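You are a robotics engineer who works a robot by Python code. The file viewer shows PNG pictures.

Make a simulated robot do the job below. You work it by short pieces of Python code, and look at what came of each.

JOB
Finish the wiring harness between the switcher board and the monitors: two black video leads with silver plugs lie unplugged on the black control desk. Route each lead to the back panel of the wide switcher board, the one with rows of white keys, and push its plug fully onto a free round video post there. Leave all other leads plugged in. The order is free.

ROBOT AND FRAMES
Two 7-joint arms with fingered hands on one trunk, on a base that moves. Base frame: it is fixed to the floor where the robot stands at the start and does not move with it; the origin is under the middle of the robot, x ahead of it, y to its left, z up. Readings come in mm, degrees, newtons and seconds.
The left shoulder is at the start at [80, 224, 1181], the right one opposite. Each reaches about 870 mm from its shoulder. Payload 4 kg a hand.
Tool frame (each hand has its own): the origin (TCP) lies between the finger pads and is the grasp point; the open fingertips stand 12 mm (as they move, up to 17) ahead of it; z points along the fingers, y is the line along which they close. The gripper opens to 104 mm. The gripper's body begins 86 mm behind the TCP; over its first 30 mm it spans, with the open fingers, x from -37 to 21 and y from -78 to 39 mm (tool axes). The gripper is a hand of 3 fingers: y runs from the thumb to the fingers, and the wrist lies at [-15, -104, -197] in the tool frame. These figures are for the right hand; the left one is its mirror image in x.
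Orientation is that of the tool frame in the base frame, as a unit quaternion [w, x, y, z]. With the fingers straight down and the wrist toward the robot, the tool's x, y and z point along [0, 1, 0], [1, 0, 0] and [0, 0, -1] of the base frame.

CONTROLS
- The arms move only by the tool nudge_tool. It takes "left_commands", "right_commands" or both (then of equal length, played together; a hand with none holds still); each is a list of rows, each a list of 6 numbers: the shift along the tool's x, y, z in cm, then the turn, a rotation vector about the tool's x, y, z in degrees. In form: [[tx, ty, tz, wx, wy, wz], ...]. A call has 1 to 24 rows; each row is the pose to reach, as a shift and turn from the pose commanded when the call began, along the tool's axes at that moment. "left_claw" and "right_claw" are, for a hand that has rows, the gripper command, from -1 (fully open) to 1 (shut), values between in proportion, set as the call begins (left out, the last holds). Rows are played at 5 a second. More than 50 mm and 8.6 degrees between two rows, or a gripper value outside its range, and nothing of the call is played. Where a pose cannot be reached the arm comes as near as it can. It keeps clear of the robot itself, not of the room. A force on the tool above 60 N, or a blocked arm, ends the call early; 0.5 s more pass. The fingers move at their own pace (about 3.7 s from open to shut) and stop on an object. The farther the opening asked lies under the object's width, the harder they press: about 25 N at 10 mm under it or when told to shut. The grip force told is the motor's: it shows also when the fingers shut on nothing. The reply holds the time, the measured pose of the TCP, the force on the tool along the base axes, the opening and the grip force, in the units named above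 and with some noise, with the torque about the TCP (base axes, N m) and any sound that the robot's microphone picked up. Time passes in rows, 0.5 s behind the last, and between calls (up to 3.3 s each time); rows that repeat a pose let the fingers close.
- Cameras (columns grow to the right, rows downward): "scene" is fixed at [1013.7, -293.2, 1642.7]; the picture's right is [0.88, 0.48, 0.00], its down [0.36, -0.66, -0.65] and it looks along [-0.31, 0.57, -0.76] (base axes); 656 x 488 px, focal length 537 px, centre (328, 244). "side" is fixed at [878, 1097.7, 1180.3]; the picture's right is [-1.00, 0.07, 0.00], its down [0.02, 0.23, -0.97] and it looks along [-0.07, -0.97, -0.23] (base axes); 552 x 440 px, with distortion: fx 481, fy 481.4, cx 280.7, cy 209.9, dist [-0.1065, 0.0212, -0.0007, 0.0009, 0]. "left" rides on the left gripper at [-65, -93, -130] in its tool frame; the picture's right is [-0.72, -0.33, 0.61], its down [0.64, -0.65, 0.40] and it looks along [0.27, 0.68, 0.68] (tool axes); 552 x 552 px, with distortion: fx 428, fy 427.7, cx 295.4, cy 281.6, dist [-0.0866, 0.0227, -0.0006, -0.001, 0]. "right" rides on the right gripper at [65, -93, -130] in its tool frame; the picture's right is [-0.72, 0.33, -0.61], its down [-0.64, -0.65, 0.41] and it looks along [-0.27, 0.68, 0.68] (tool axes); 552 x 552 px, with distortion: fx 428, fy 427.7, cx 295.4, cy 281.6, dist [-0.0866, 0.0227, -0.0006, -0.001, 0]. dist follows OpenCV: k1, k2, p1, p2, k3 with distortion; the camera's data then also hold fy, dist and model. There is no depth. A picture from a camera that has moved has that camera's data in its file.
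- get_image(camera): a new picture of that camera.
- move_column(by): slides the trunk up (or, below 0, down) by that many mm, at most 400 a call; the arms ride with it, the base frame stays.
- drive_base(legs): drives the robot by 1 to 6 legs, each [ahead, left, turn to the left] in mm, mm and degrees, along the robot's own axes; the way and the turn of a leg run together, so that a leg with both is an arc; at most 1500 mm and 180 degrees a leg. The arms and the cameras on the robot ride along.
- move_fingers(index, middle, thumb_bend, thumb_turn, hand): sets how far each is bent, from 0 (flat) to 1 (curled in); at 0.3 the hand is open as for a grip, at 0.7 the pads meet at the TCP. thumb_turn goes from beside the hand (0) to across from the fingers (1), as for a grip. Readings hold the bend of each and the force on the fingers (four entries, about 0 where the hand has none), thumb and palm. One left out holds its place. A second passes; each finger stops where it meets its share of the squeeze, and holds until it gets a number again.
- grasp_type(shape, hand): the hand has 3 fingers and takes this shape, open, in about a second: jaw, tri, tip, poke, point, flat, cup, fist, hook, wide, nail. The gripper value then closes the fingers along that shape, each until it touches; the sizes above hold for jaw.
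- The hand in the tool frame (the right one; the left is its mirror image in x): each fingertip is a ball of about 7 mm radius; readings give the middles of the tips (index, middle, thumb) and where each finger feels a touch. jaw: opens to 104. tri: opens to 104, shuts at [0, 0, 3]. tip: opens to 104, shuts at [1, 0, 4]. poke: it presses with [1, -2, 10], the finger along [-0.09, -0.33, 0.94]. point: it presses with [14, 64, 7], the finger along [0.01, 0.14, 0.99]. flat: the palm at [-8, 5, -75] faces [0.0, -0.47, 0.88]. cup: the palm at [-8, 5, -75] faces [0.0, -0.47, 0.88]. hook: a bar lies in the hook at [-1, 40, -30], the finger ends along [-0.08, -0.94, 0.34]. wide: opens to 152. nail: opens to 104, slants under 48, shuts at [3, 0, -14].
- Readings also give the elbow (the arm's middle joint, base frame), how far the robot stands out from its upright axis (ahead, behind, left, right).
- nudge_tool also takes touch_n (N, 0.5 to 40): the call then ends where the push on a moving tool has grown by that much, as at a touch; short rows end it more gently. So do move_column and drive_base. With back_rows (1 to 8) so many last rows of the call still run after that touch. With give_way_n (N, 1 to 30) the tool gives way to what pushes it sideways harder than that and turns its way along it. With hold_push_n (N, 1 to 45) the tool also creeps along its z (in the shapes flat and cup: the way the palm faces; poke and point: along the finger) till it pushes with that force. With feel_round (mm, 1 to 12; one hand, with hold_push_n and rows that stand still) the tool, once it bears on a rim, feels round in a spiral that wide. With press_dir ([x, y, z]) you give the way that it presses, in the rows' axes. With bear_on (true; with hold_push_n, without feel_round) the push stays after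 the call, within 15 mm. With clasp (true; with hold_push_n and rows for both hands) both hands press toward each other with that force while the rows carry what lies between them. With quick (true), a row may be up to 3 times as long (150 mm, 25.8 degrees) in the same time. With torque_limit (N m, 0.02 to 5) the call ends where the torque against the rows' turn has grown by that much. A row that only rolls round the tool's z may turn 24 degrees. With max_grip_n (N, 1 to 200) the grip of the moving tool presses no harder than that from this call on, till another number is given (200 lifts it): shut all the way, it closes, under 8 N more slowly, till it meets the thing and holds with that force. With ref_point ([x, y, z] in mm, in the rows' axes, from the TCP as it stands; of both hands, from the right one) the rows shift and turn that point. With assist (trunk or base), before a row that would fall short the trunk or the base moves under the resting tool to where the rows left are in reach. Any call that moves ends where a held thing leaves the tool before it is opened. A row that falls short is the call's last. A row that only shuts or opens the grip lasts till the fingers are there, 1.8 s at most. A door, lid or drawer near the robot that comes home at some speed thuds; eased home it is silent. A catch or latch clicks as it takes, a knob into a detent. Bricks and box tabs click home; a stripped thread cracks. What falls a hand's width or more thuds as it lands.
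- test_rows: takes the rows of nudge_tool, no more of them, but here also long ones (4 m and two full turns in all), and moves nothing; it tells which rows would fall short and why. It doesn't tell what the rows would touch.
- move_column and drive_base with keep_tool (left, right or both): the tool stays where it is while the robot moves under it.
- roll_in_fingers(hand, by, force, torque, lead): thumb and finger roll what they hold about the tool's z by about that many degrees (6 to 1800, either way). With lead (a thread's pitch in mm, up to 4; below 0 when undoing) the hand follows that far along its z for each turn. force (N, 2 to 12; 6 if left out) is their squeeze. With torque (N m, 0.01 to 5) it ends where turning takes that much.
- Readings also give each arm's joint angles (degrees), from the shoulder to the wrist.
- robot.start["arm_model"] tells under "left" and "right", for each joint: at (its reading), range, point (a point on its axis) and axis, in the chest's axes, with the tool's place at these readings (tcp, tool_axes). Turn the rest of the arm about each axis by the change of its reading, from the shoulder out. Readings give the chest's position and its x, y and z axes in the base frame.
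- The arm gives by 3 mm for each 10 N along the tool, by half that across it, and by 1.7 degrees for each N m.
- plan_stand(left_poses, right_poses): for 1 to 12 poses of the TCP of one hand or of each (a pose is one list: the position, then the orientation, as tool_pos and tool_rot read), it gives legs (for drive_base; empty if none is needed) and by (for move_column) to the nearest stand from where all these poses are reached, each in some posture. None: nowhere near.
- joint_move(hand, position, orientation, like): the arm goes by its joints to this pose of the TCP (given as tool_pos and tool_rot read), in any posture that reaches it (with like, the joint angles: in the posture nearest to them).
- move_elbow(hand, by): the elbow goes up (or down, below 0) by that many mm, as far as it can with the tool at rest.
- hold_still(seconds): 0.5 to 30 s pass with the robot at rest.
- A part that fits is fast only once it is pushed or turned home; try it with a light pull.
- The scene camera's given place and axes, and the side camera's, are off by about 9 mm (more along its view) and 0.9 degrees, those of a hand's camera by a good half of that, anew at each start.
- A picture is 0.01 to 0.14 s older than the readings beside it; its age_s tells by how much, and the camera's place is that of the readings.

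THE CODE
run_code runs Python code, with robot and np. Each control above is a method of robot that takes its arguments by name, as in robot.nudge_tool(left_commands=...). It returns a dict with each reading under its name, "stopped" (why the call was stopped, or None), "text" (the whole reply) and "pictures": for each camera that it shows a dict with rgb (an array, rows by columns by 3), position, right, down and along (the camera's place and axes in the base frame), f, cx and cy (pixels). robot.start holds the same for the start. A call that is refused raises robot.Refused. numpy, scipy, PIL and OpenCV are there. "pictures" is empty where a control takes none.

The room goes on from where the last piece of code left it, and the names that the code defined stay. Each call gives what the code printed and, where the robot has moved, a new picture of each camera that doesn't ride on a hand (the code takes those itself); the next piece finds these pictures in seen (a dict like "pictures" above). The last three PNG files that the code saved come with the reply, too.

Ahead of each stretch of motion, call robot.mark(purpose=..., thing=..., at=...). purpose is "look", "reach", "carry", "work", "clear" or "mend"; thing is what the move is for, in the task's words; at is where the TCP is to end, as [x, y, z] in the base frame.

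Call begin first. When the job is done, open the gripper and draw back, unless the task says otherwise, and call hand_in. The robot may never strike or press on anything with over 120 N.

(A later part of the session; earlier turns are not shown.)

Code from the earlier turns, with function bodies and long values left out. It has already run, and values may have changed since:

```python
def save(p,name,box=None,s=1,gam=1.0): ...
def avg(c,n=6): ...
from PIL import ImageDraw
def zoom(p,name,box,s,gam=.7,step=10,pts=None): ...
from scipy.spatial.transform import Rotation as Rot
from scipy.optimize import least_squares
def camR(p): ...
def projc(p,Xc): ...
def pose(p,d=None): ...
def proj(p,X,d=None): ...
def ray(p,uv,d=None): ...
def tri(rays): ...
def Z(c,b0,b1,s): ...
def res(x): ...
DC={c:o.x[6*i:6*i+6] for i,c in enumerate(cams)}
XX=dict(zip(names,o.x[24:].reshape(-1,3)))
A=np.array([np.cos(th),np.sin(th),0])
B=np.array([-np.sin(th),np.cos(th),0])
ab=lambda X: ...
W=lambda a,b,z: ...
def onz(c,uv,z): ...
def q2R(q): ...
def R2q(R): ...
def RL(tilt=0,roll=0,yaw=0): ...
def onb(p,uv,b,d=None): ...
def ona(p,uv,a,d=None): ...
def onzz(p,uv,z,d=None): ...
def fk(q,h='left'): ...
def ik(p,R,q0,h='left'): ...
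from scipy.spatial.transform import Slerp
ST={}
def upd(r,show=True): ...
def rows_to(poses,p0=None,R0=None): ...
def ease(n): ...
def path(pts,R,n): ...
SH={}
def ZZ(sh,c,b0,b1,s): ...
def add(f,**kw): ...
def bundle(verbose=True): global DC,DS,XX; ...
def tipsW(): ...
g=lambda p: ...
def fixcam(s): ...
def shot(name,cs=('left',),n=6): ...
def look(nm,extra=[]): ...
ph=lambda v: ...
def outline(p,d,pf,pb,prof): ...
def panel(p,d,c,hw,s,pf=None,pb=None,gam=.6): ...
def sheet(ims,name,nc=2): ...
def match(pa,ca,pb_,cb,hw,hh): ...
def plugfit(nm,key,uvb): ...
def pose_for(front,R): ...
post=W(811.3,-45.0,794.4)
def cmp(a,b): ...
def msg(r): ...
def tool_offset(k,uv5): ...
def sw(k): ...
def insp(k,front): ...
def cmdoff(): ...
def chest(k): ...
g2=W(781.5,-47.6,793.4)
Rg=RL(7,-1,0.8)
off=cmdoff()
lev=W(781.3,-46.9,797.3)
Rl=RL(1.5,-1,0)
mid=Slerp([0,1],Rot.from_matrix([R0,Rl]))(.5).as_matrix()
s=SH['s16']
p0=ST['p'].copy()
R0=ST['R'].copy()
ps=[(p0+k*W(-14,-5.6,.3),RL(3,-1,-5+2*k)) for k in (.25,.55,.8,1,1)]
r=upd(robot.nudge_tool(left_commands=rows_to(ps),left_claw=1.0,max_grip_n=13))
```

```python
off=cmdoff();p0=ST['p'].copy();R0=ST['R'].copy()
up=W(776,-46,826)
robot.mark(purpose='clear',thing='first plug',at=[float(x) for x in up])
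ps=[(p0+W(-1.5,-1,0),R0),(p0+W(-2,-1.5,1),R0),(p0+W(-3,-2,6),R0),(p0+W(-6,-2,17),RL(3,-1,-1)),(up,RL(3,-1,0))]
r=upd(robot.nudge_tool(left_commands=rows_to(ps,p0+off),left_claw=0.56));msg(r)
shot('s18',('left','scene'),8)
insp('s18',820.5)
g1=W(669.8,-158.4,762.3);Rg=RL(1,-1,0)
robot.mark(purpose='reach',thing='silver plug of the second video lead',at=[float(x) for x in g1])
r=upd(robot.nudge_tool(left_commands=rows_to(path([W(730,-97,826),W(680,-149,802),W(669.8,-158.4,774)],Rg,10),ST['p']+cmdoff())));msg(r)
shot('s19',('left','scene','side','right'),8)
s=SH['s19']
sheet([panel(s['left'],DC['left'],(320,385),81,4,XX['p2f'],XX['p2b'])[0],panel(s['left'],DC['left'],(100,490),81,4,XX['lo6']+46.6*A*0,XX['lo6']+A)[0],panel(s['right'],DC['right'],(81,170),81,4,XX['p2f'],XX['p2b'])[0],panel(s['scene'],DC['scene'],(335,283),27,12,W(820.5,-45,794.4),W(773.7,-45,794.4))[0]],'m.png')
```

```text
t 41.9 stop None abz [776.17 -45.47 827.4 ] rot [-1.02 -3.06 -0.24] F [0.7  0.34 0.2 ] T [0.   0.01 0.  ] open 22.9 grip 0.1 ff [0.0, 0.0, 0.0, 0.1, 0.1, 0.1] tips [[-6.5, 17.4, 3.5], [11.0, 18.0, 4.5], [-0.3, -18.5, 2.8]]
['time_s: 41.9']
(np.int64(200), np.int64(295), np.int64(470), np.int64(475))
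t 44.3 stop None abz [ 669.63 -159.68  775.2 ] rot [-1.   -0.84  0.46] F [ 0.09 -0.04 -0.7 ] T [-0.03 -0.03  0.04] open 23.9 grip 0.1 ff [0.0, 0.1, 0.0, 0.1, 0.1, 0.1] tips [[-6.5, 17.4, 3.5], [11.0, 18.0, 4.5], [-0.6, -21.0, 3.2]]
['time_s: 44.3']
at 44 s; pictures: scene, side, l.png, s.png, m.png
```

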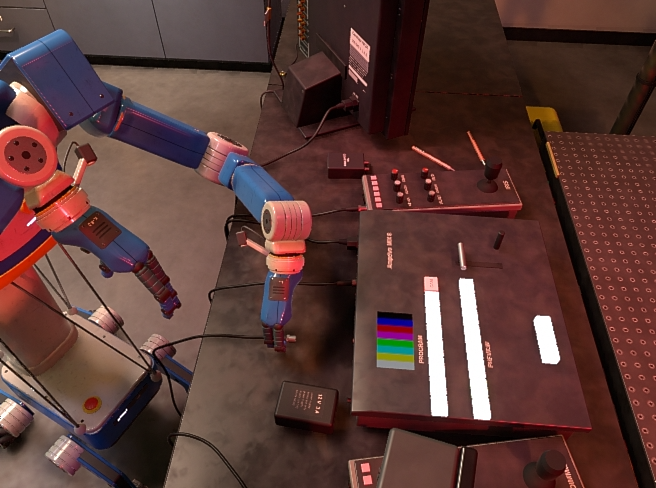

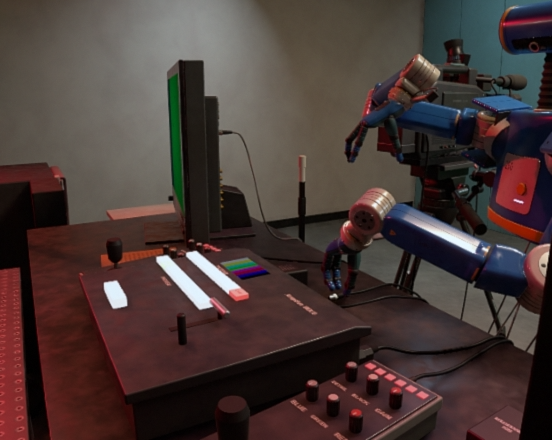

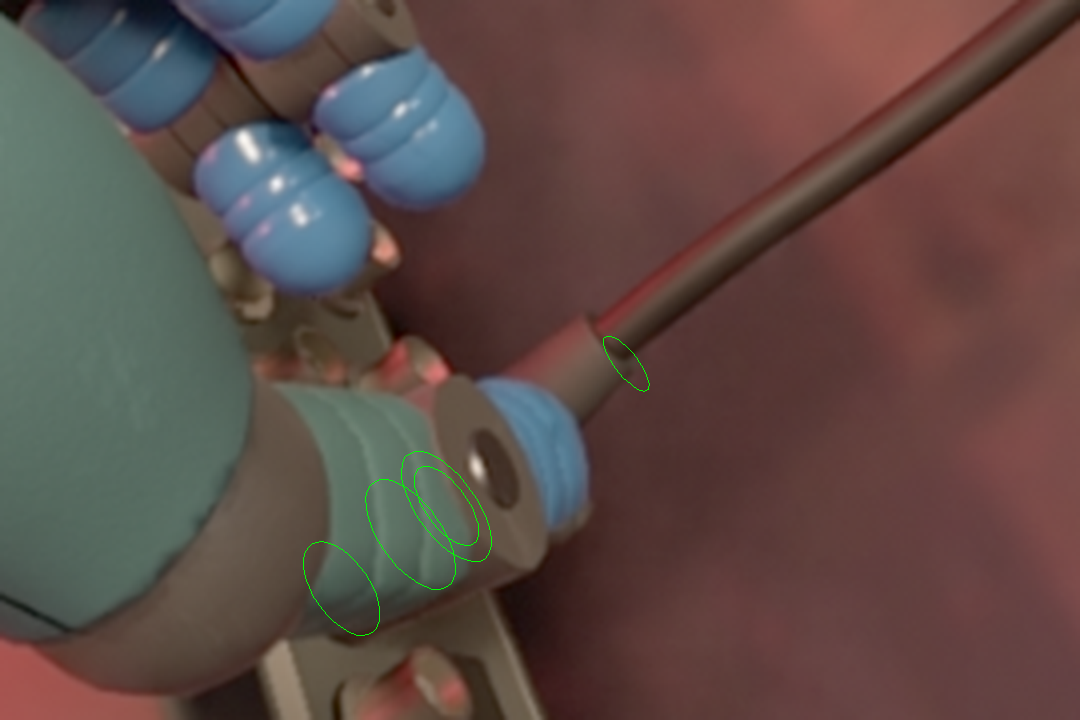

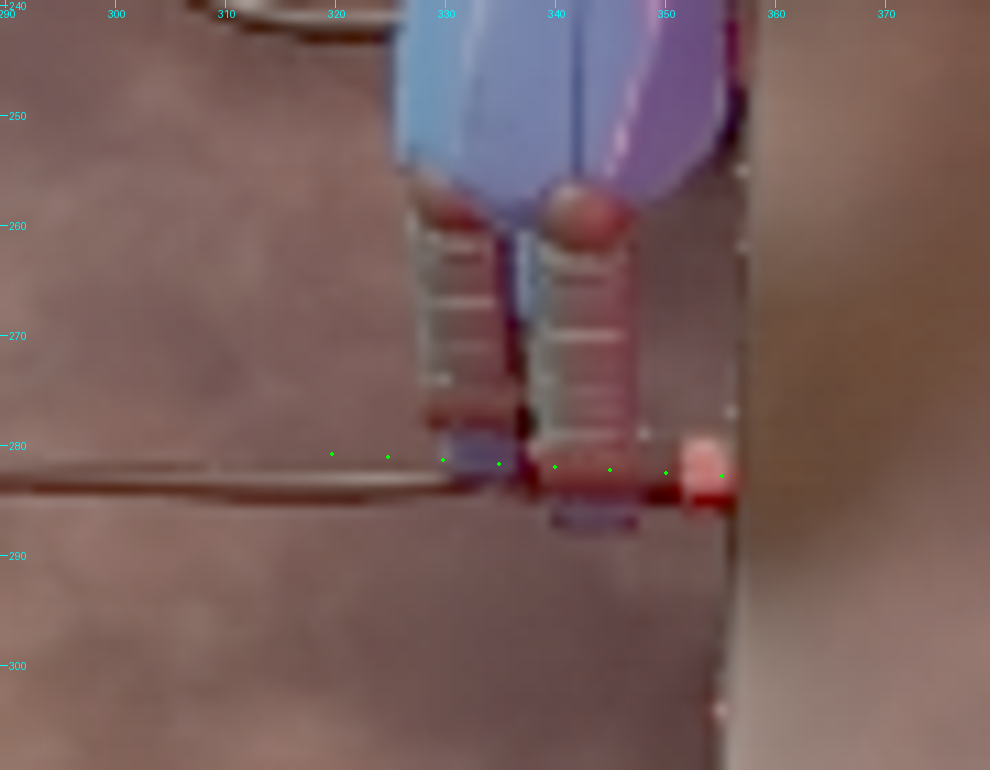

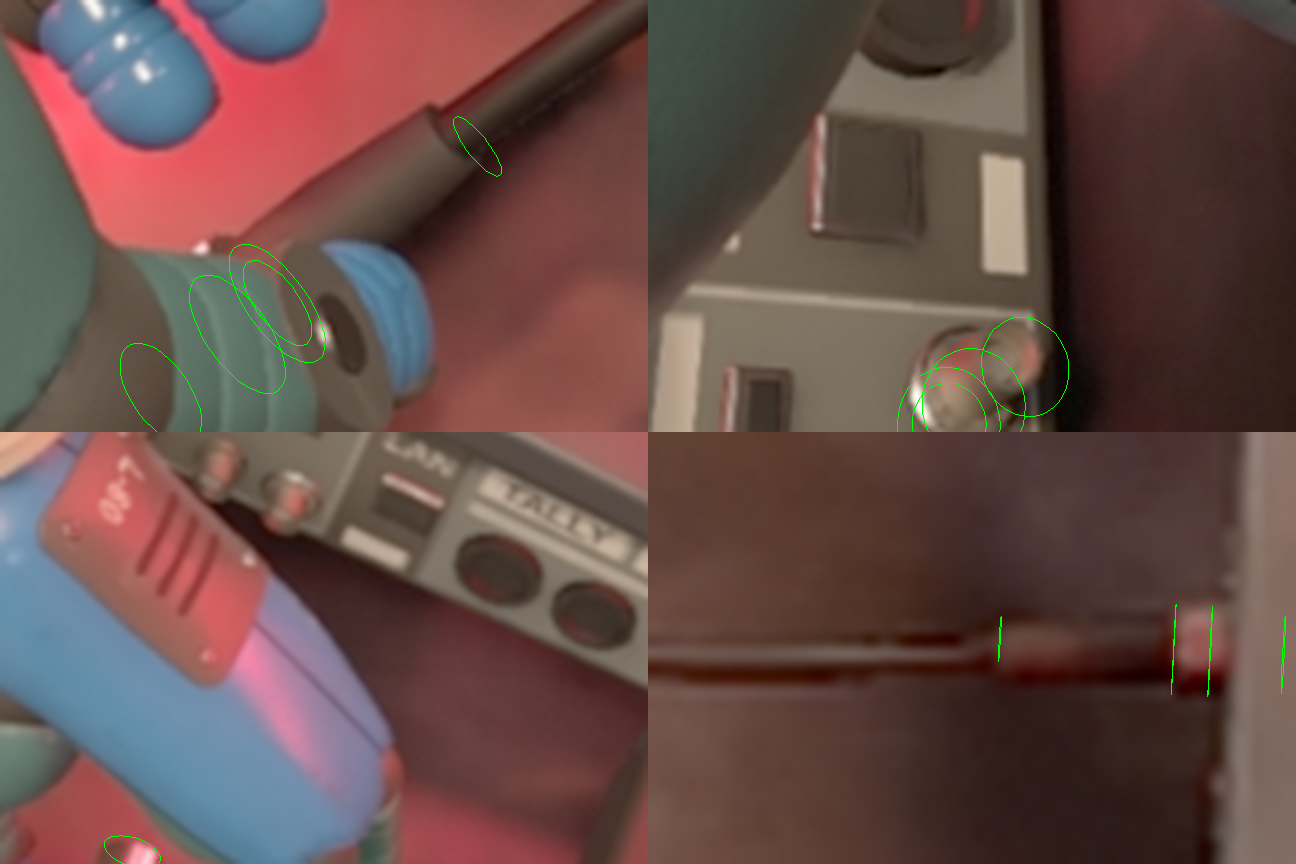

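```python
off=cmdoff();print(ab(off),ab(ST['p']+off))
s=SH['s19']
uvb=(239+455/4-.5,331+132/4-.5);uv6=(19+(1013-648)/4-.5,436+358/4-.5)
print(ab(onzz(s['left'],uvb,757.8,DC['left'])),ab(XX['p2b']),ab(ona(s['left'],uv6,811.2,DC['left'])),ab(XX['lo6']))
def locate(k,pairs,prior,sig=.7):
    s=SH[k]
    def f(d): return np.r_[np.concatenate([(proj(s['left'],X-d,DC['left'])[0]-uv)/1.0 for X,uv in pairs]),(d-prior)/sig]
    o=least_squares(f,prior);print('tool at',ab(s['p']+o.x),'res',o.fun);return o.x
d=locate('s19',[(XX['p2b'],uvb),(XX['lo6'],uv6)],off)
zoom(s['left'],'l.png',(60,480,150,552),10)
```

```text
[ 0.29 -0.35 -0.57] [ 669.92 -160.03  774.63]
[ 657.24 -159.6   757.8 ] [ 656.54 -156.41  758.04] [ 811.2  -160.46  771.7 ] [ 810.87 -159.34  770.08]
tool at [ 669.79 -158.61  773.4 ] res [ 0.94  1.39  0.21 -0.34 -1.03  1.77 -1.76]
at 44 s; pictures: scene, side, l.png
```

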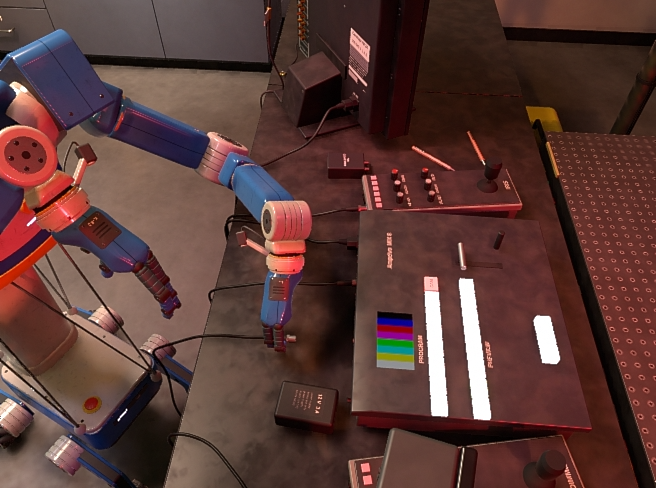

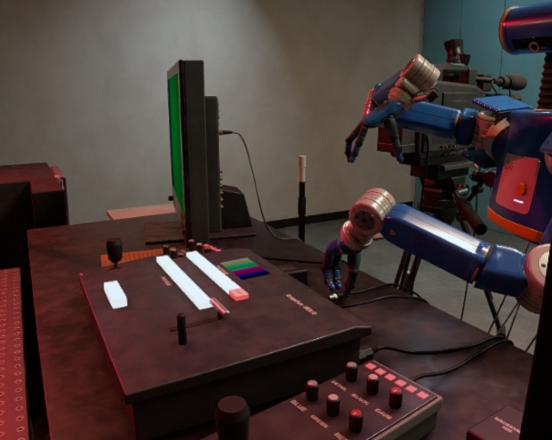

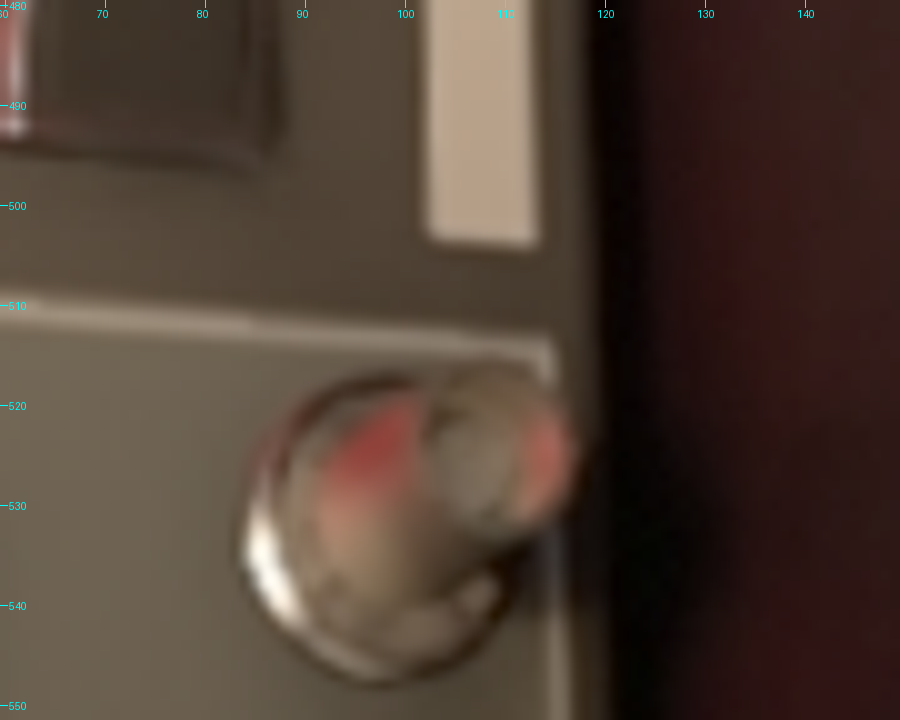

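```python
p0=ST['p'].copy();R0=ST['R'].copy()
ps=[(p0+W(0,0,dz),RL(1,-.7,0.2)) for dz in (-3.5,-7,-9.2,-10.4,-11.3,-12,-12.6)]
r=upd(robot.nudge_tool(left_commands=rows_to(ps),left_claw=0.63,touch_n=4.0));msg(r)
print(r.get('left_touch'),ab(tipsW()),ab(cmdoff()))
shot('s20',('left','scene','side','right'),6)
look('s20',[XX['p2f'],XX['p2b'],XX['lo6']])
```

```text
t 45.9 stop None abz [ 670.09 -159.89  763.8 ] rot [-1.   -0.84 -0.13] F [ 0.14 -1.38  0.4 ] T [ 0.   -0.02  0.  ] open 17.4 grip 0.0 ff [0.0, 0.0, 0.0, 0.0, 0.0, 0.0] tips [[-5.9, 16.4, 4.2], [10.6, 16.1, 3.9], [-0.3, -17.6, 3.0]]
['time_s: 45.9']
None [[ 664.21 -176.35  759.8 ]
 [ 680.71 -176.08  760.34]
 [ 669.87 -142.34  760.49]] [-0.3   0.78 -1.88]
scene (np.int64(241), np.int64(298), np.int64(331), np.int64(363))
side (np.int64(289), np.int64(252), np.int64(379), np.int64(317))
at 46 s; pictures: scene, side, l.png, s.png, sd.png
```

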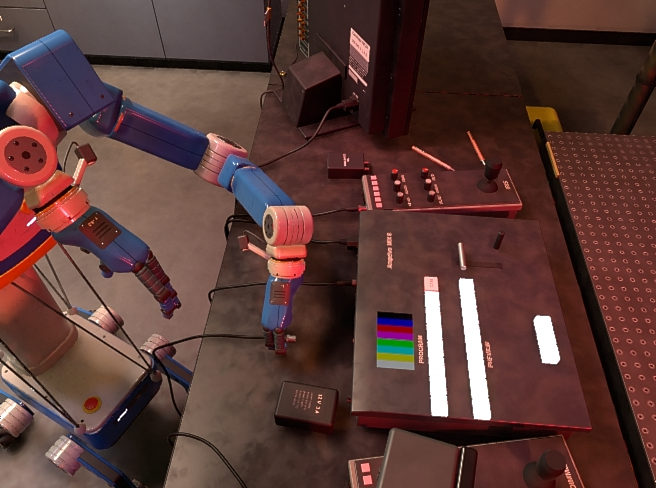

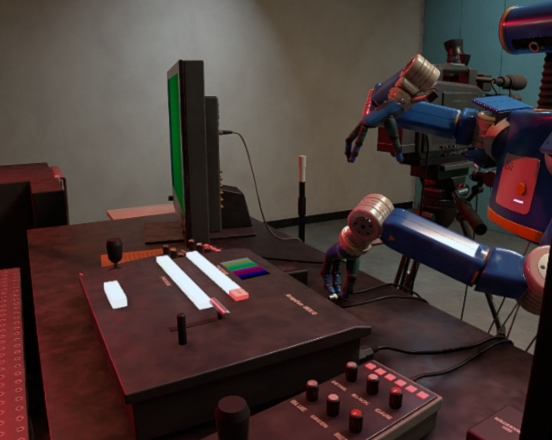

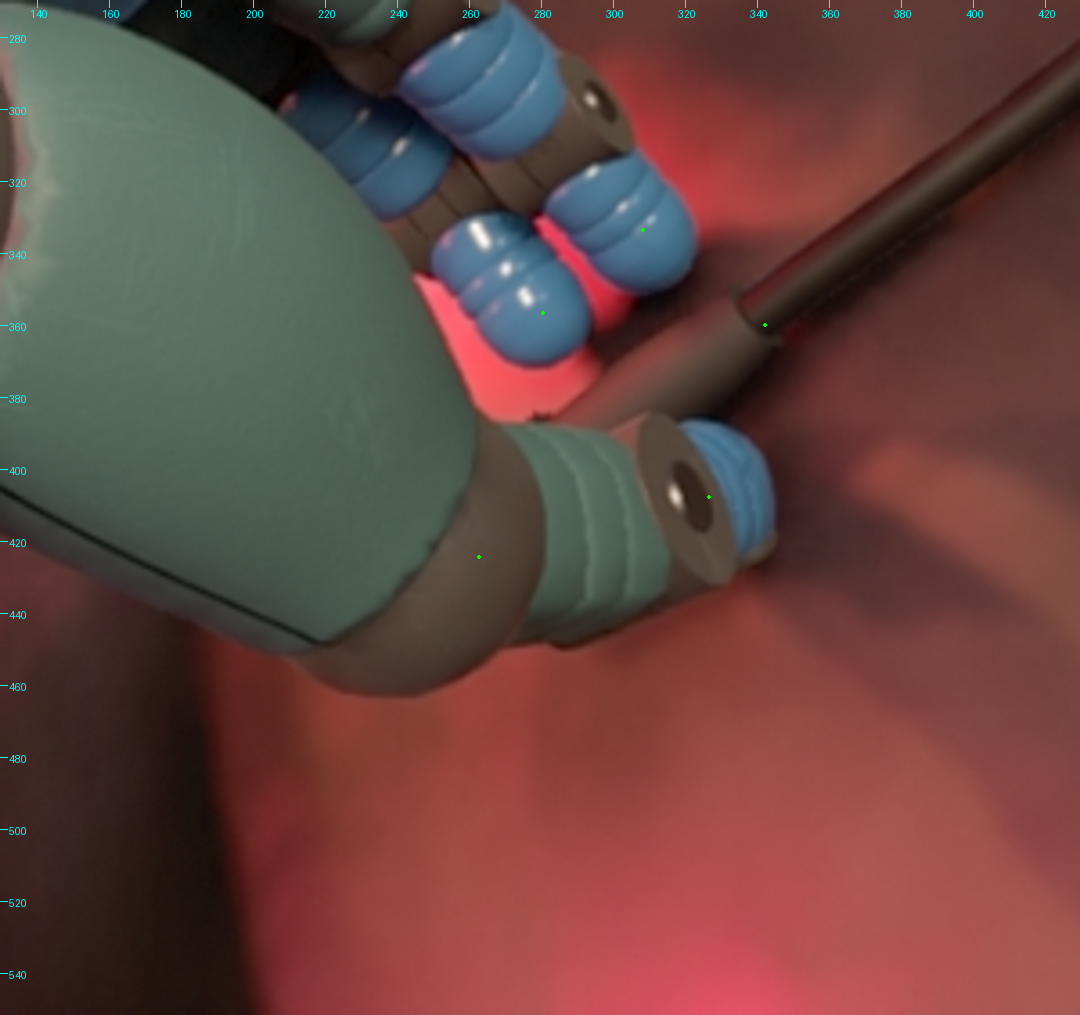

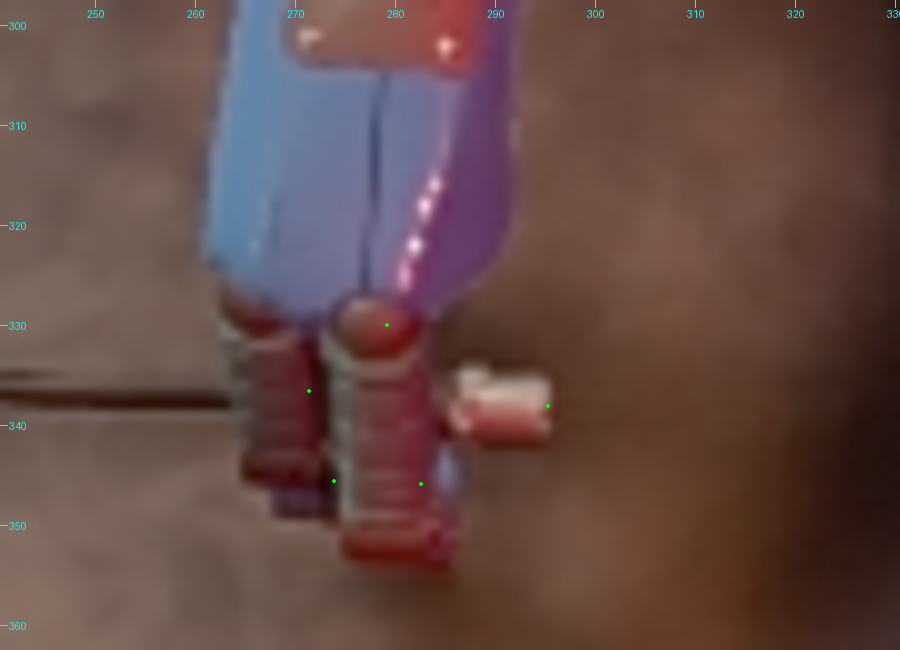

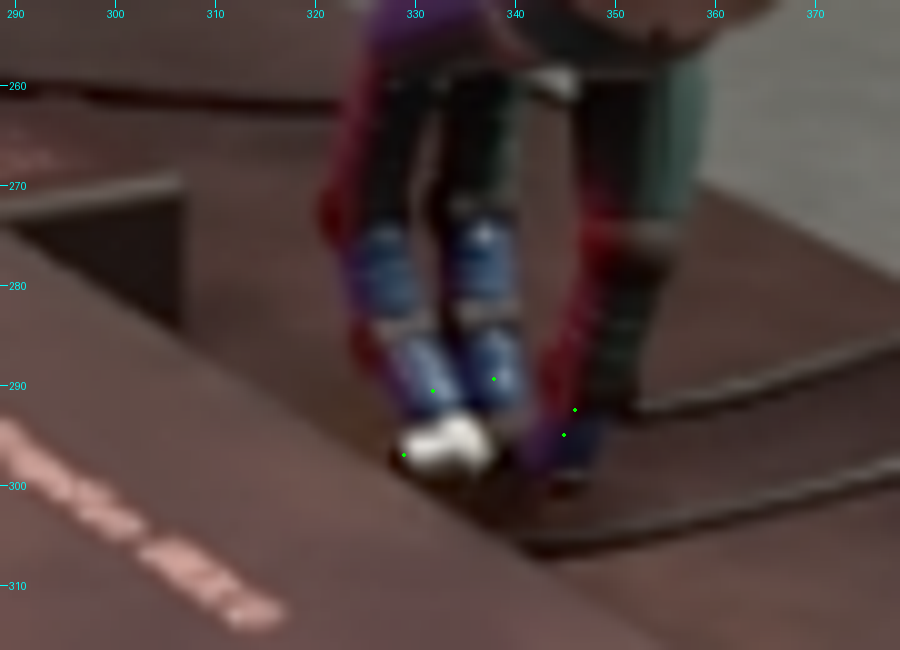

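```python
tg=ST['p']+W(0.2,0.8,-1.8)
r=upd(robot.nudge_tool(left_commands=rows_to([(tg,ST['R'])]*3),left_claw=1.0,max_grip_n=7));msg(r)
print(r.get('left_touch'),ab(tipsW()),ab(cmdoff()))
shot('s21',('left','scene','side','right'),8)
look('s21',[XX['p2f'],XX['p2b'],XX['lo6']])
```

```text
t 47.0 stop None abz [ 669.58 -158.11  763.5 ] rot [-1.03 -0.95 -0.13] F [0.17 1.57 5.1 ] T [ 0.12 -0.01 -0.01] open 4.9 grip 7.3 ff [3.8, 0.8, 0.1, 0.1, 8.2, 0.0] tips [[-6.0, 7.8, 3.4], [10.0, 9.6, 3.5], [-0.7, -13.7, 2.6]]
['time_s: 47.0']
[[-5.2, 3.2, 5.2], [13.0, 3.6, 4.7], [-0.8, -12.0, 8.6]] [[ 663.62 -165.96  760.14]
 [ 679.61 -167.8   760.34]
 [ 668.95 -144.46  760.64]] [ 0.71 -0.4  -4.04]
scene (np.int64(241), np.int64(297), np.int64(331), np.int64(362))
side (np.int64(290), np.int64(253), np.int64(380), np.int64(318))
at 47 s; pictures: scene, side, l.png, s.png, sd.png
```

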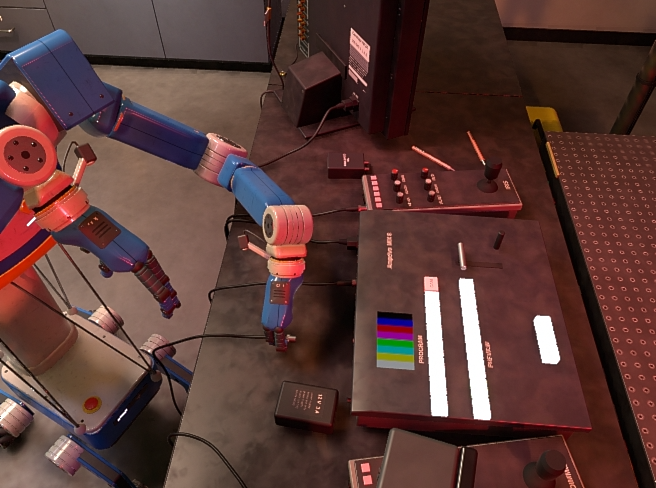

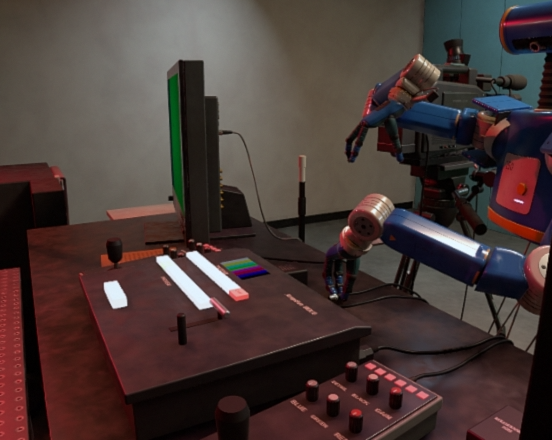

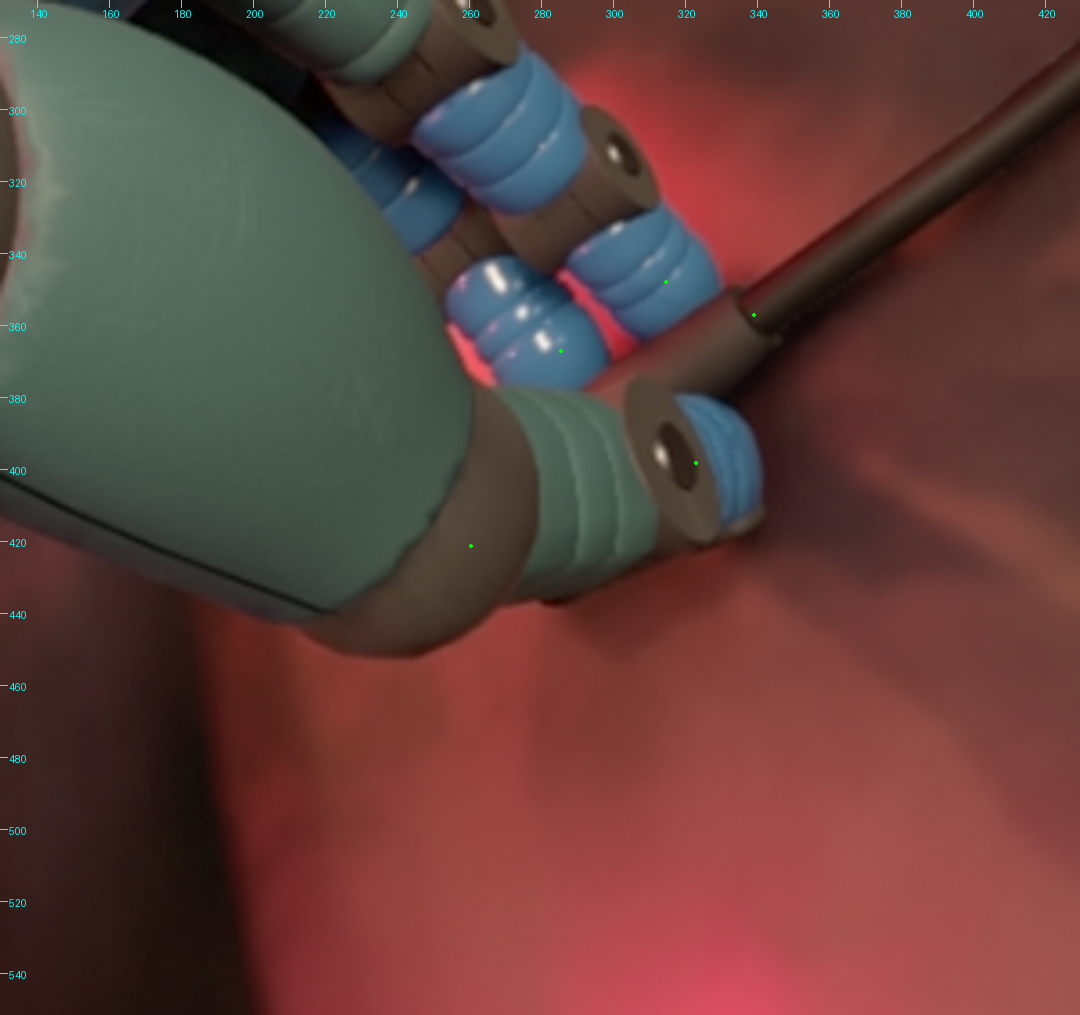

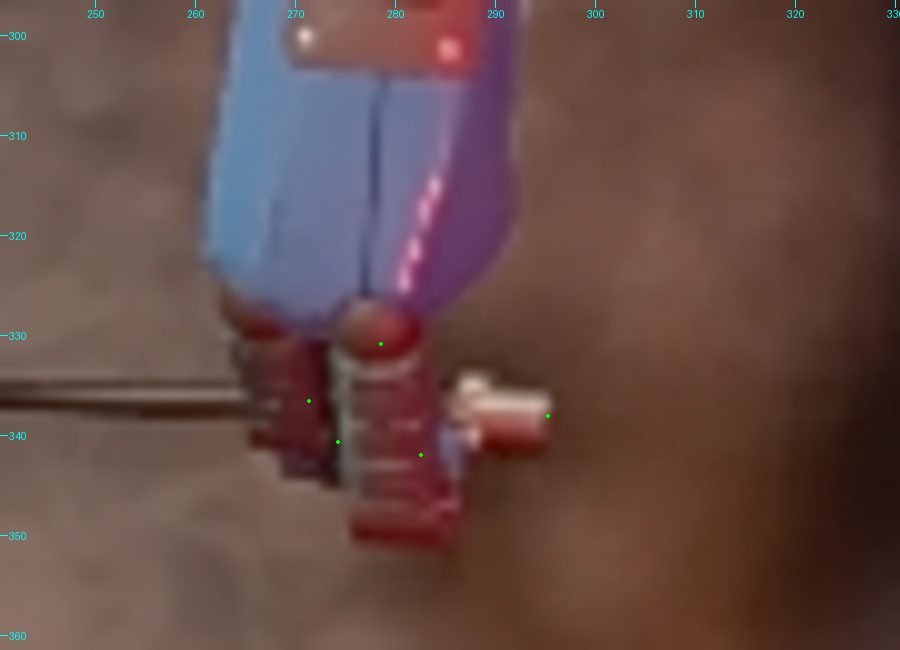

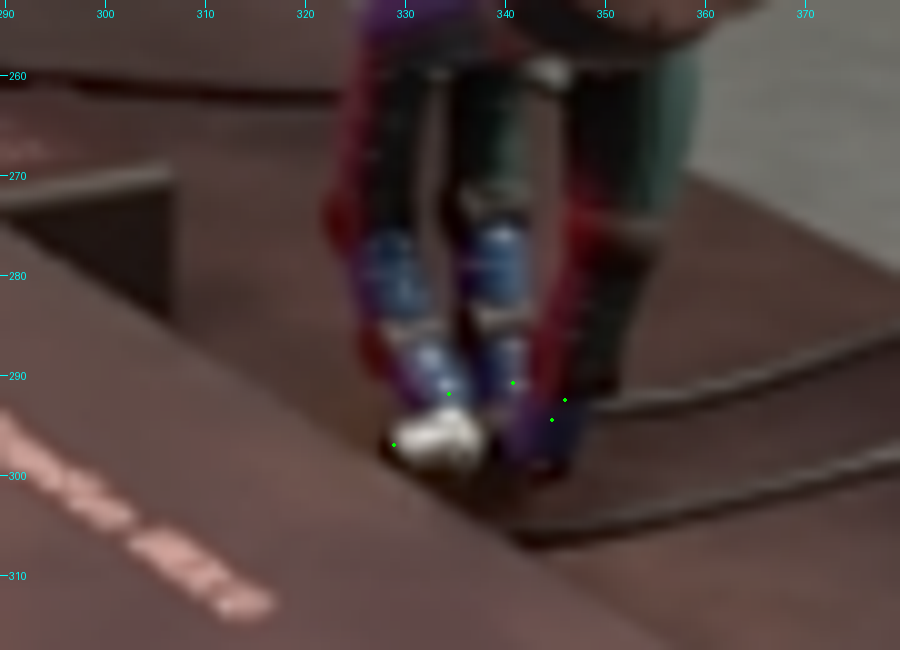

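```python
PF=np.array([33,-1.5,6.1]);PB=np.array([-13.6,-2.4,5.1])
post=W(811.2,-159.6,770.0)
R1=RL(2.2,-.5,0.6);print(ab(R1@(PF-PB)))
tgt=pose_for(post-8*A,R1);print(ab(tgt))
robot.mark(purpose='carry',thing='second video lead to a free video post',at=[float(x) for x in tgt])
r=upd(robot.nudge_tool(left_commands=rows_to(path([W(676,-158.4,773),W(715,-159.5,779),tgt],R1,9),ST['p']+W(.3,-.4,-2.8)),left_claw=1.0,max_grip_n=7));msg(r)
print(r.get('left_touch'),ab(ph(PF)),ab(cmdoff()))
shot('s22',('left','scene','right'),10)
cmp('s21','s22')
s=SH['s22'];i,bx=panel(s['right'],DC['right'],(75,150),75,7,ph(PF),ph(PB));i.save('r.png')
```

```text
[46.61 -0.42  0.8 ]
[ 770.01 -161.39  774.84]
t 49.3 stop None abz [ 770.38 -160.18  774.9 ] rot [-0.13 -2.2   0.57] F [-1.17  0.32 -1.  ] T [-0.04  0.04  0.  ] open 4.5 grip 7.2 ff [5.3, 2.0, 0.0, 0.1, 7.1, 0.0] tips [[-6.0, 7.8, 3.4], [11.1, 9.0, 3.6], [0.0, -13.2, 2.7]]
['time_s: 49.3']
[[-5.2, 2.7, 5.3], [13.4, 4.1, 5.2], [1.2, -7.2, 4.1]] [ 803.57 -158.36  770.07] [-0.44 -1.13 -1.07]
at 49 s; pictures: scene, side, m.png, l.png, r.png
```

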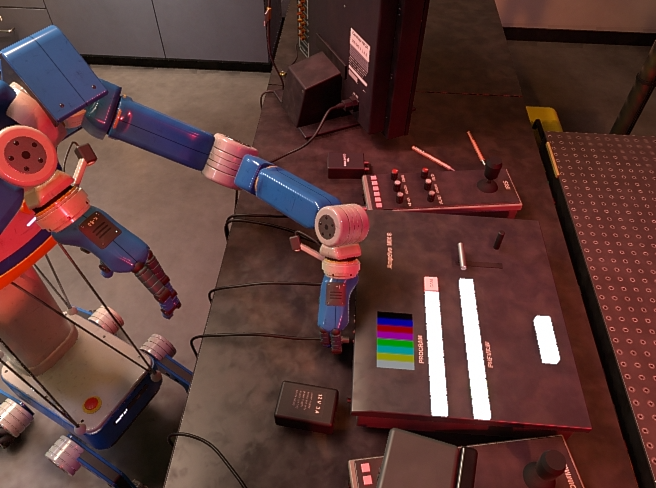

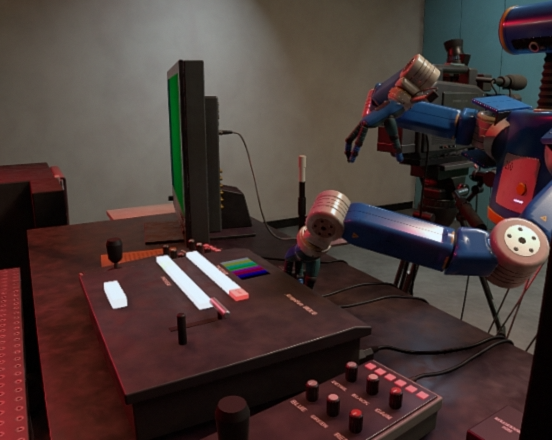

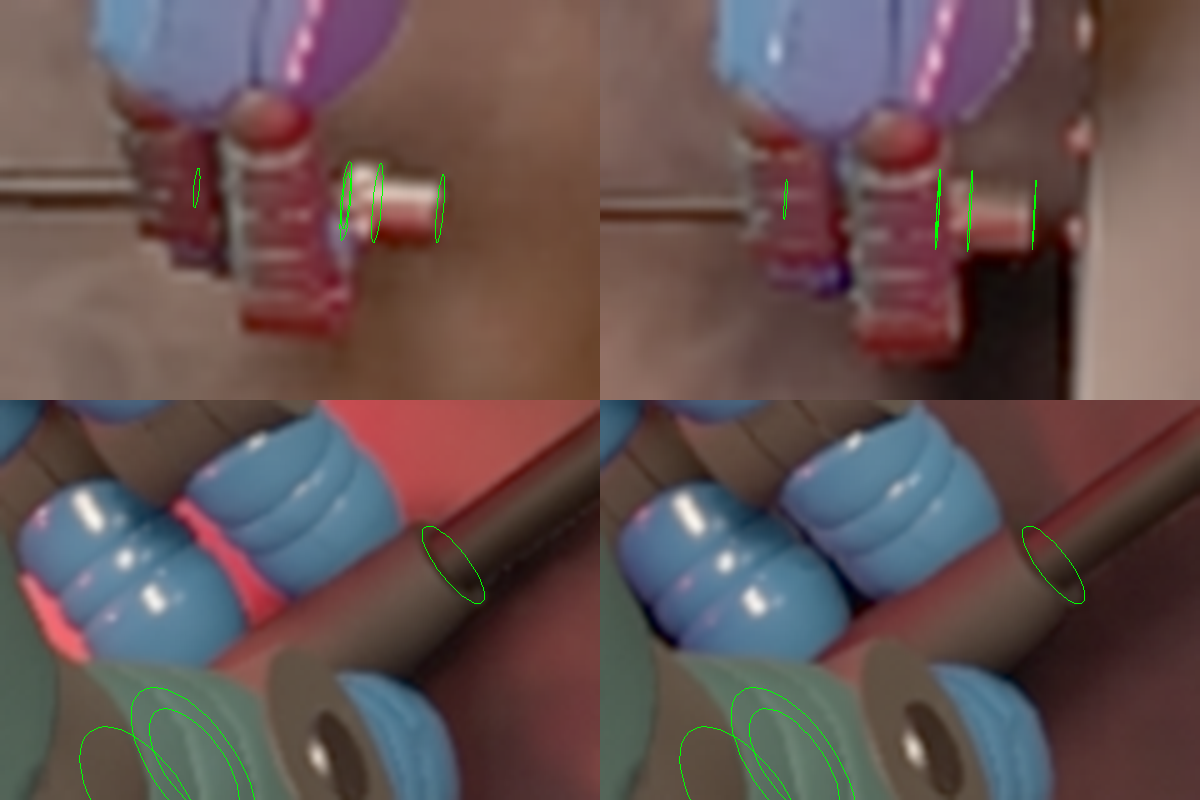

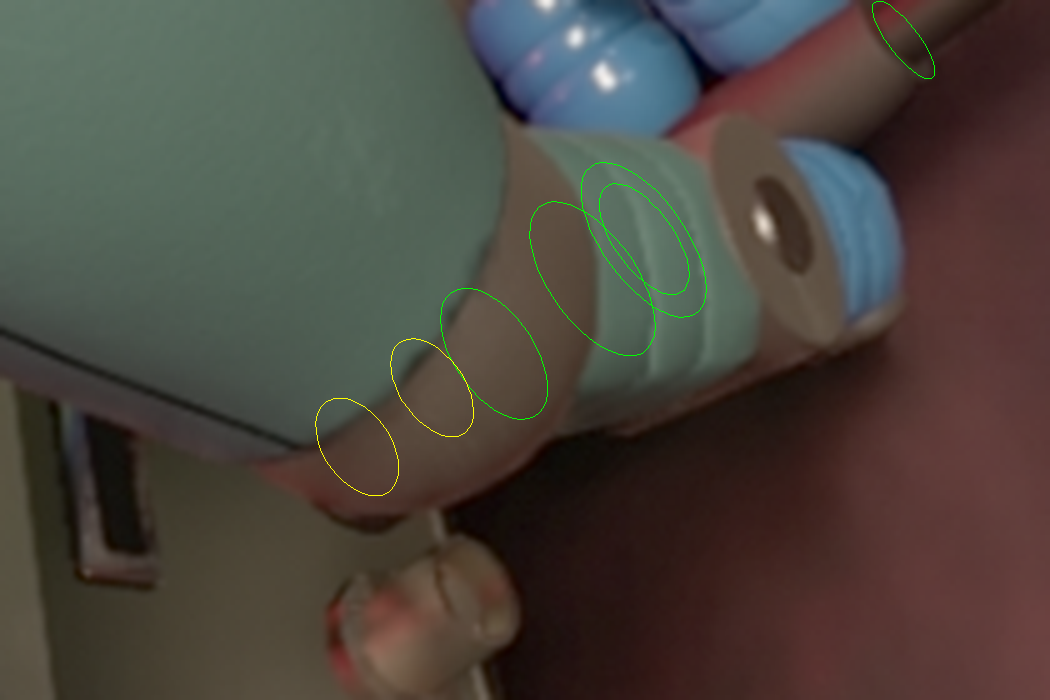

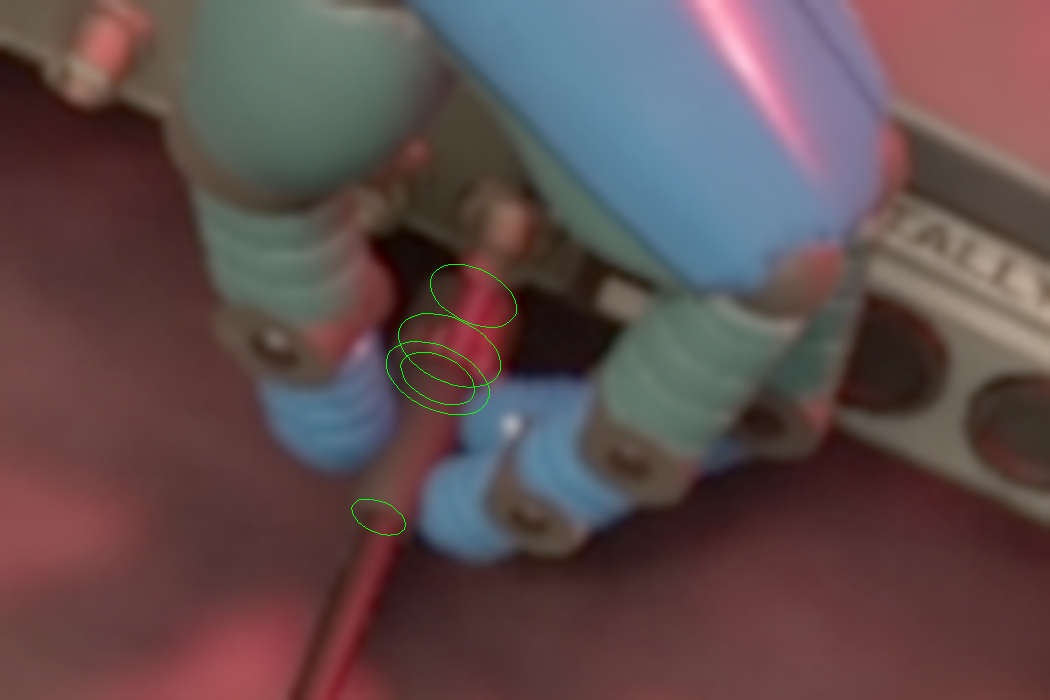

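```python
def align(k,front,name='m.png'):
    s=SH[k];b,z=ab(post)[1:];ims=[]
    for cam,hw,sc in(('right',39,9),('scene',27,13)):
        c=proj(s[cam],W(795,b,z),DC[cam])[0]
        ims.append(panel(s[cam],DC[cam],c,hw,sc,gam=.5)[0]);i,bx=panel(s[cam],DC[cam],c,hw,sc,W(front,b,z),W(front-46.8,b,z),gam=.5);print(cam,bx)
        dr=ImageDraw.Draw(i)
        for pp in (post,post+18.8*B):
            for o in outline(s[cam],DC[cam],pp,pp+A,[(0,4.6)]): dr.line([tuple(q) for q in (o-bx[:2]+.5)*sc],fill=(255,255,0))
        ims.append(i)
    sheet(ims,name)
align('s22',803)
s=SH['s22'];lo5=post+18.8*B
print(proj(s['left'],lo5,DC['left']),(160+477/5-.5,350+588/5-.5))
d=locate('s22',[(lo5,(160+477/5-.5,350+588/5-.5))],W(-.4,-1.1,-1.1))
align('s1',803,'m2.png')
```

```text
right (np.int64(27), np.int64(122), np.int64(105), np.int64(174))
scene (np.int64(317), np.int64(321), np.int64(371), np.int64(357))
[[257.09 467.17]] (254.9, 467.1)
tool at [ 770.29 -160.51  773.64] res [ 0.1   0.65 -0.05  1.18 -0.22]
right (np.int64(26), np.int64(122), np.int64(104), np.int64(174))
scene (np.int64(317), np.int64(321), np.int64(371), np.int64(357))
at 49 s; pictures: m.png, m2.png
```

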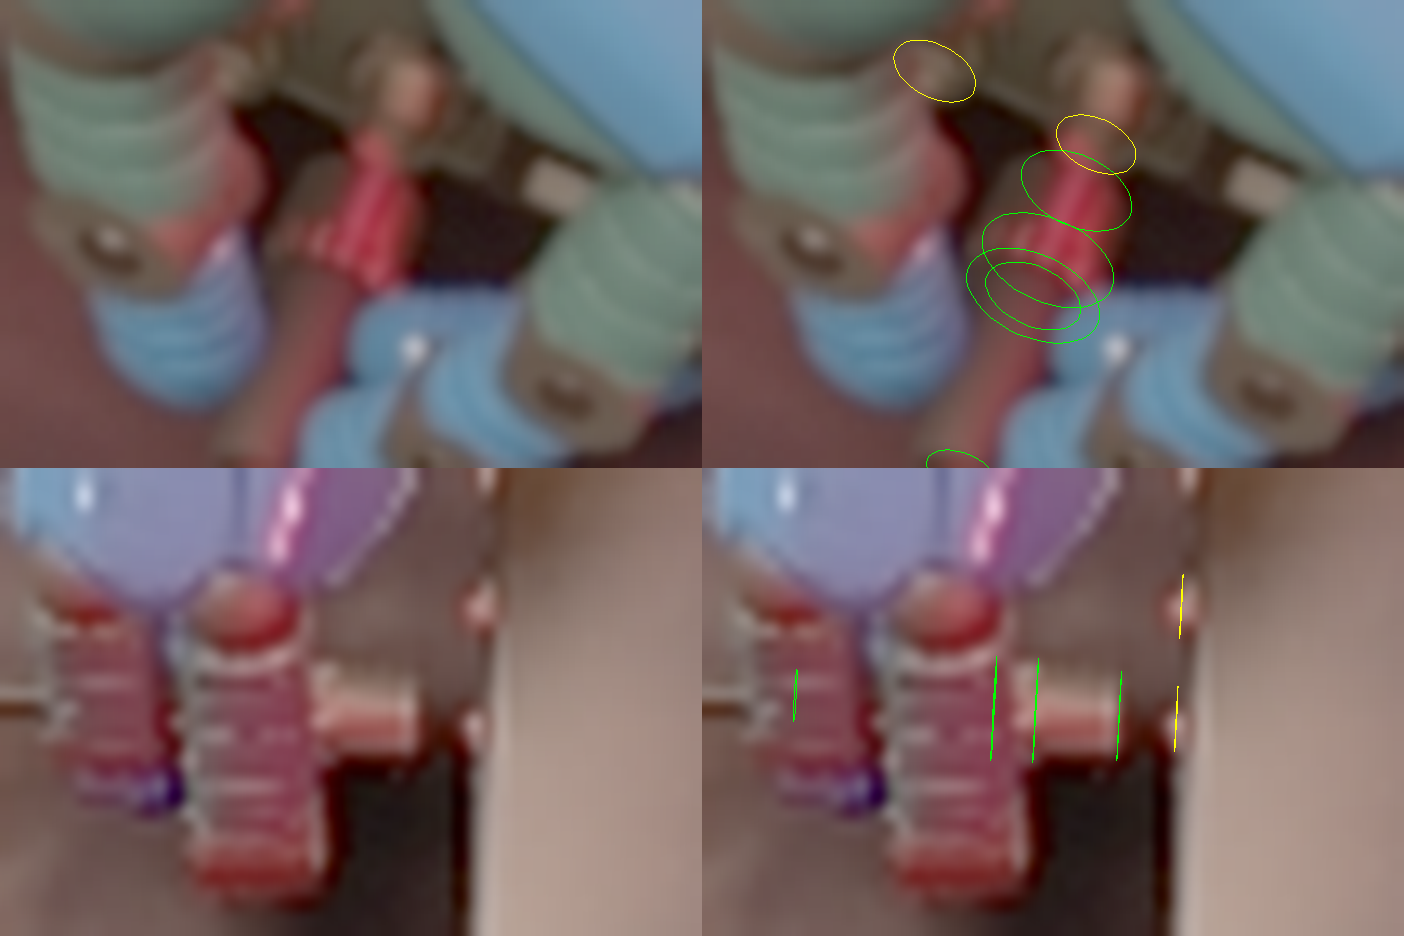

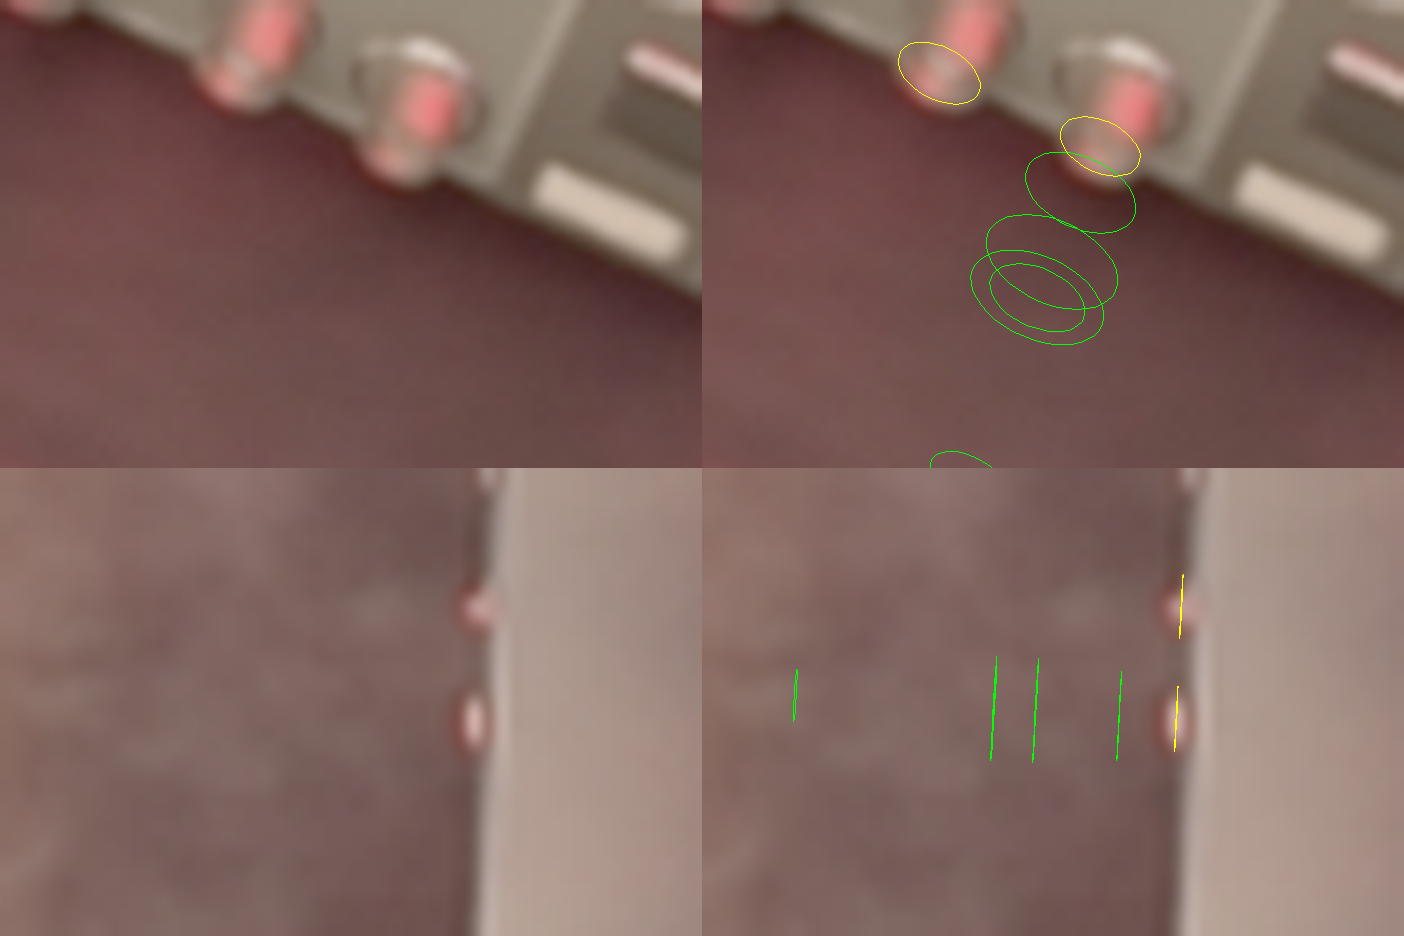

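```python
p0=ST['p'].copy();R0=RL(2.0,-.2,0.3)
robot.mark(purpose='work',thing='push the second plug onto the free video post',at=[float(x) for x in W(790,-160,775.3)])
ps=[(p0+W(d,-.8*k,1.5*k),R0) for d,k in [(2,.7),(4,1),(5.7,1),(7,1),(8.2,1),(9.4,1),(10.7,1),(12,1),(13.3,1),(14.5,1)]]
r=upd(robot.nudge_tool(left_commands=rows_to(ps),left_claw=1.0,max_grip_n=10,touch_n=6));msg(r)
print(r.get('left_touch'),ab(ph(PF)),ab(cmdoff()))
shot('s23',('left','scene','right'),10)
cmp('s22','s23');align('s23',814,'r.png')
```

```text
t 52.0 stop stopped in row 10 (left hand): the force on the tool changed by as much as was asked; the commanded pose now lies on the row's line, as far along as the tool got abz [ 778.64 -162.31  775.1 ] rot [-0.3  -1.93  0.35] F [-2.14 -0.34 -0.4 ] T [-0.05  0.02  0.01] open 4.8 grip 10.2 ff [7.1, 3.7, 0.1, 0.0, 10.0, 0.0] tips [[-7.1, 7.8, 3.9], [10.5, 9.5, 2.9], [0.0, -11.3, 3.0]]
['time_s: 52.0', "stopped in row 10 (left hand): the force on the tool changed by as much as was asked; the commanded pose now lies on the row's line, as far along as the tool got"]
[[-6.6, 2.3, 4.4], [12.8, 5.1, 3.6], [-0.4, -6.7, 3.6]] [ 811.82 -160.64  770.11] [2.19 1.13 0.78]
right (np.int64(27), np.int64(122), np.int64(105), np.int64(174))
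scene (np.int64(317), np.int64(321), np.int64(371), np.int64(357))
at 52 s; pictures: scene, side, m.png, l.png, r.png
```

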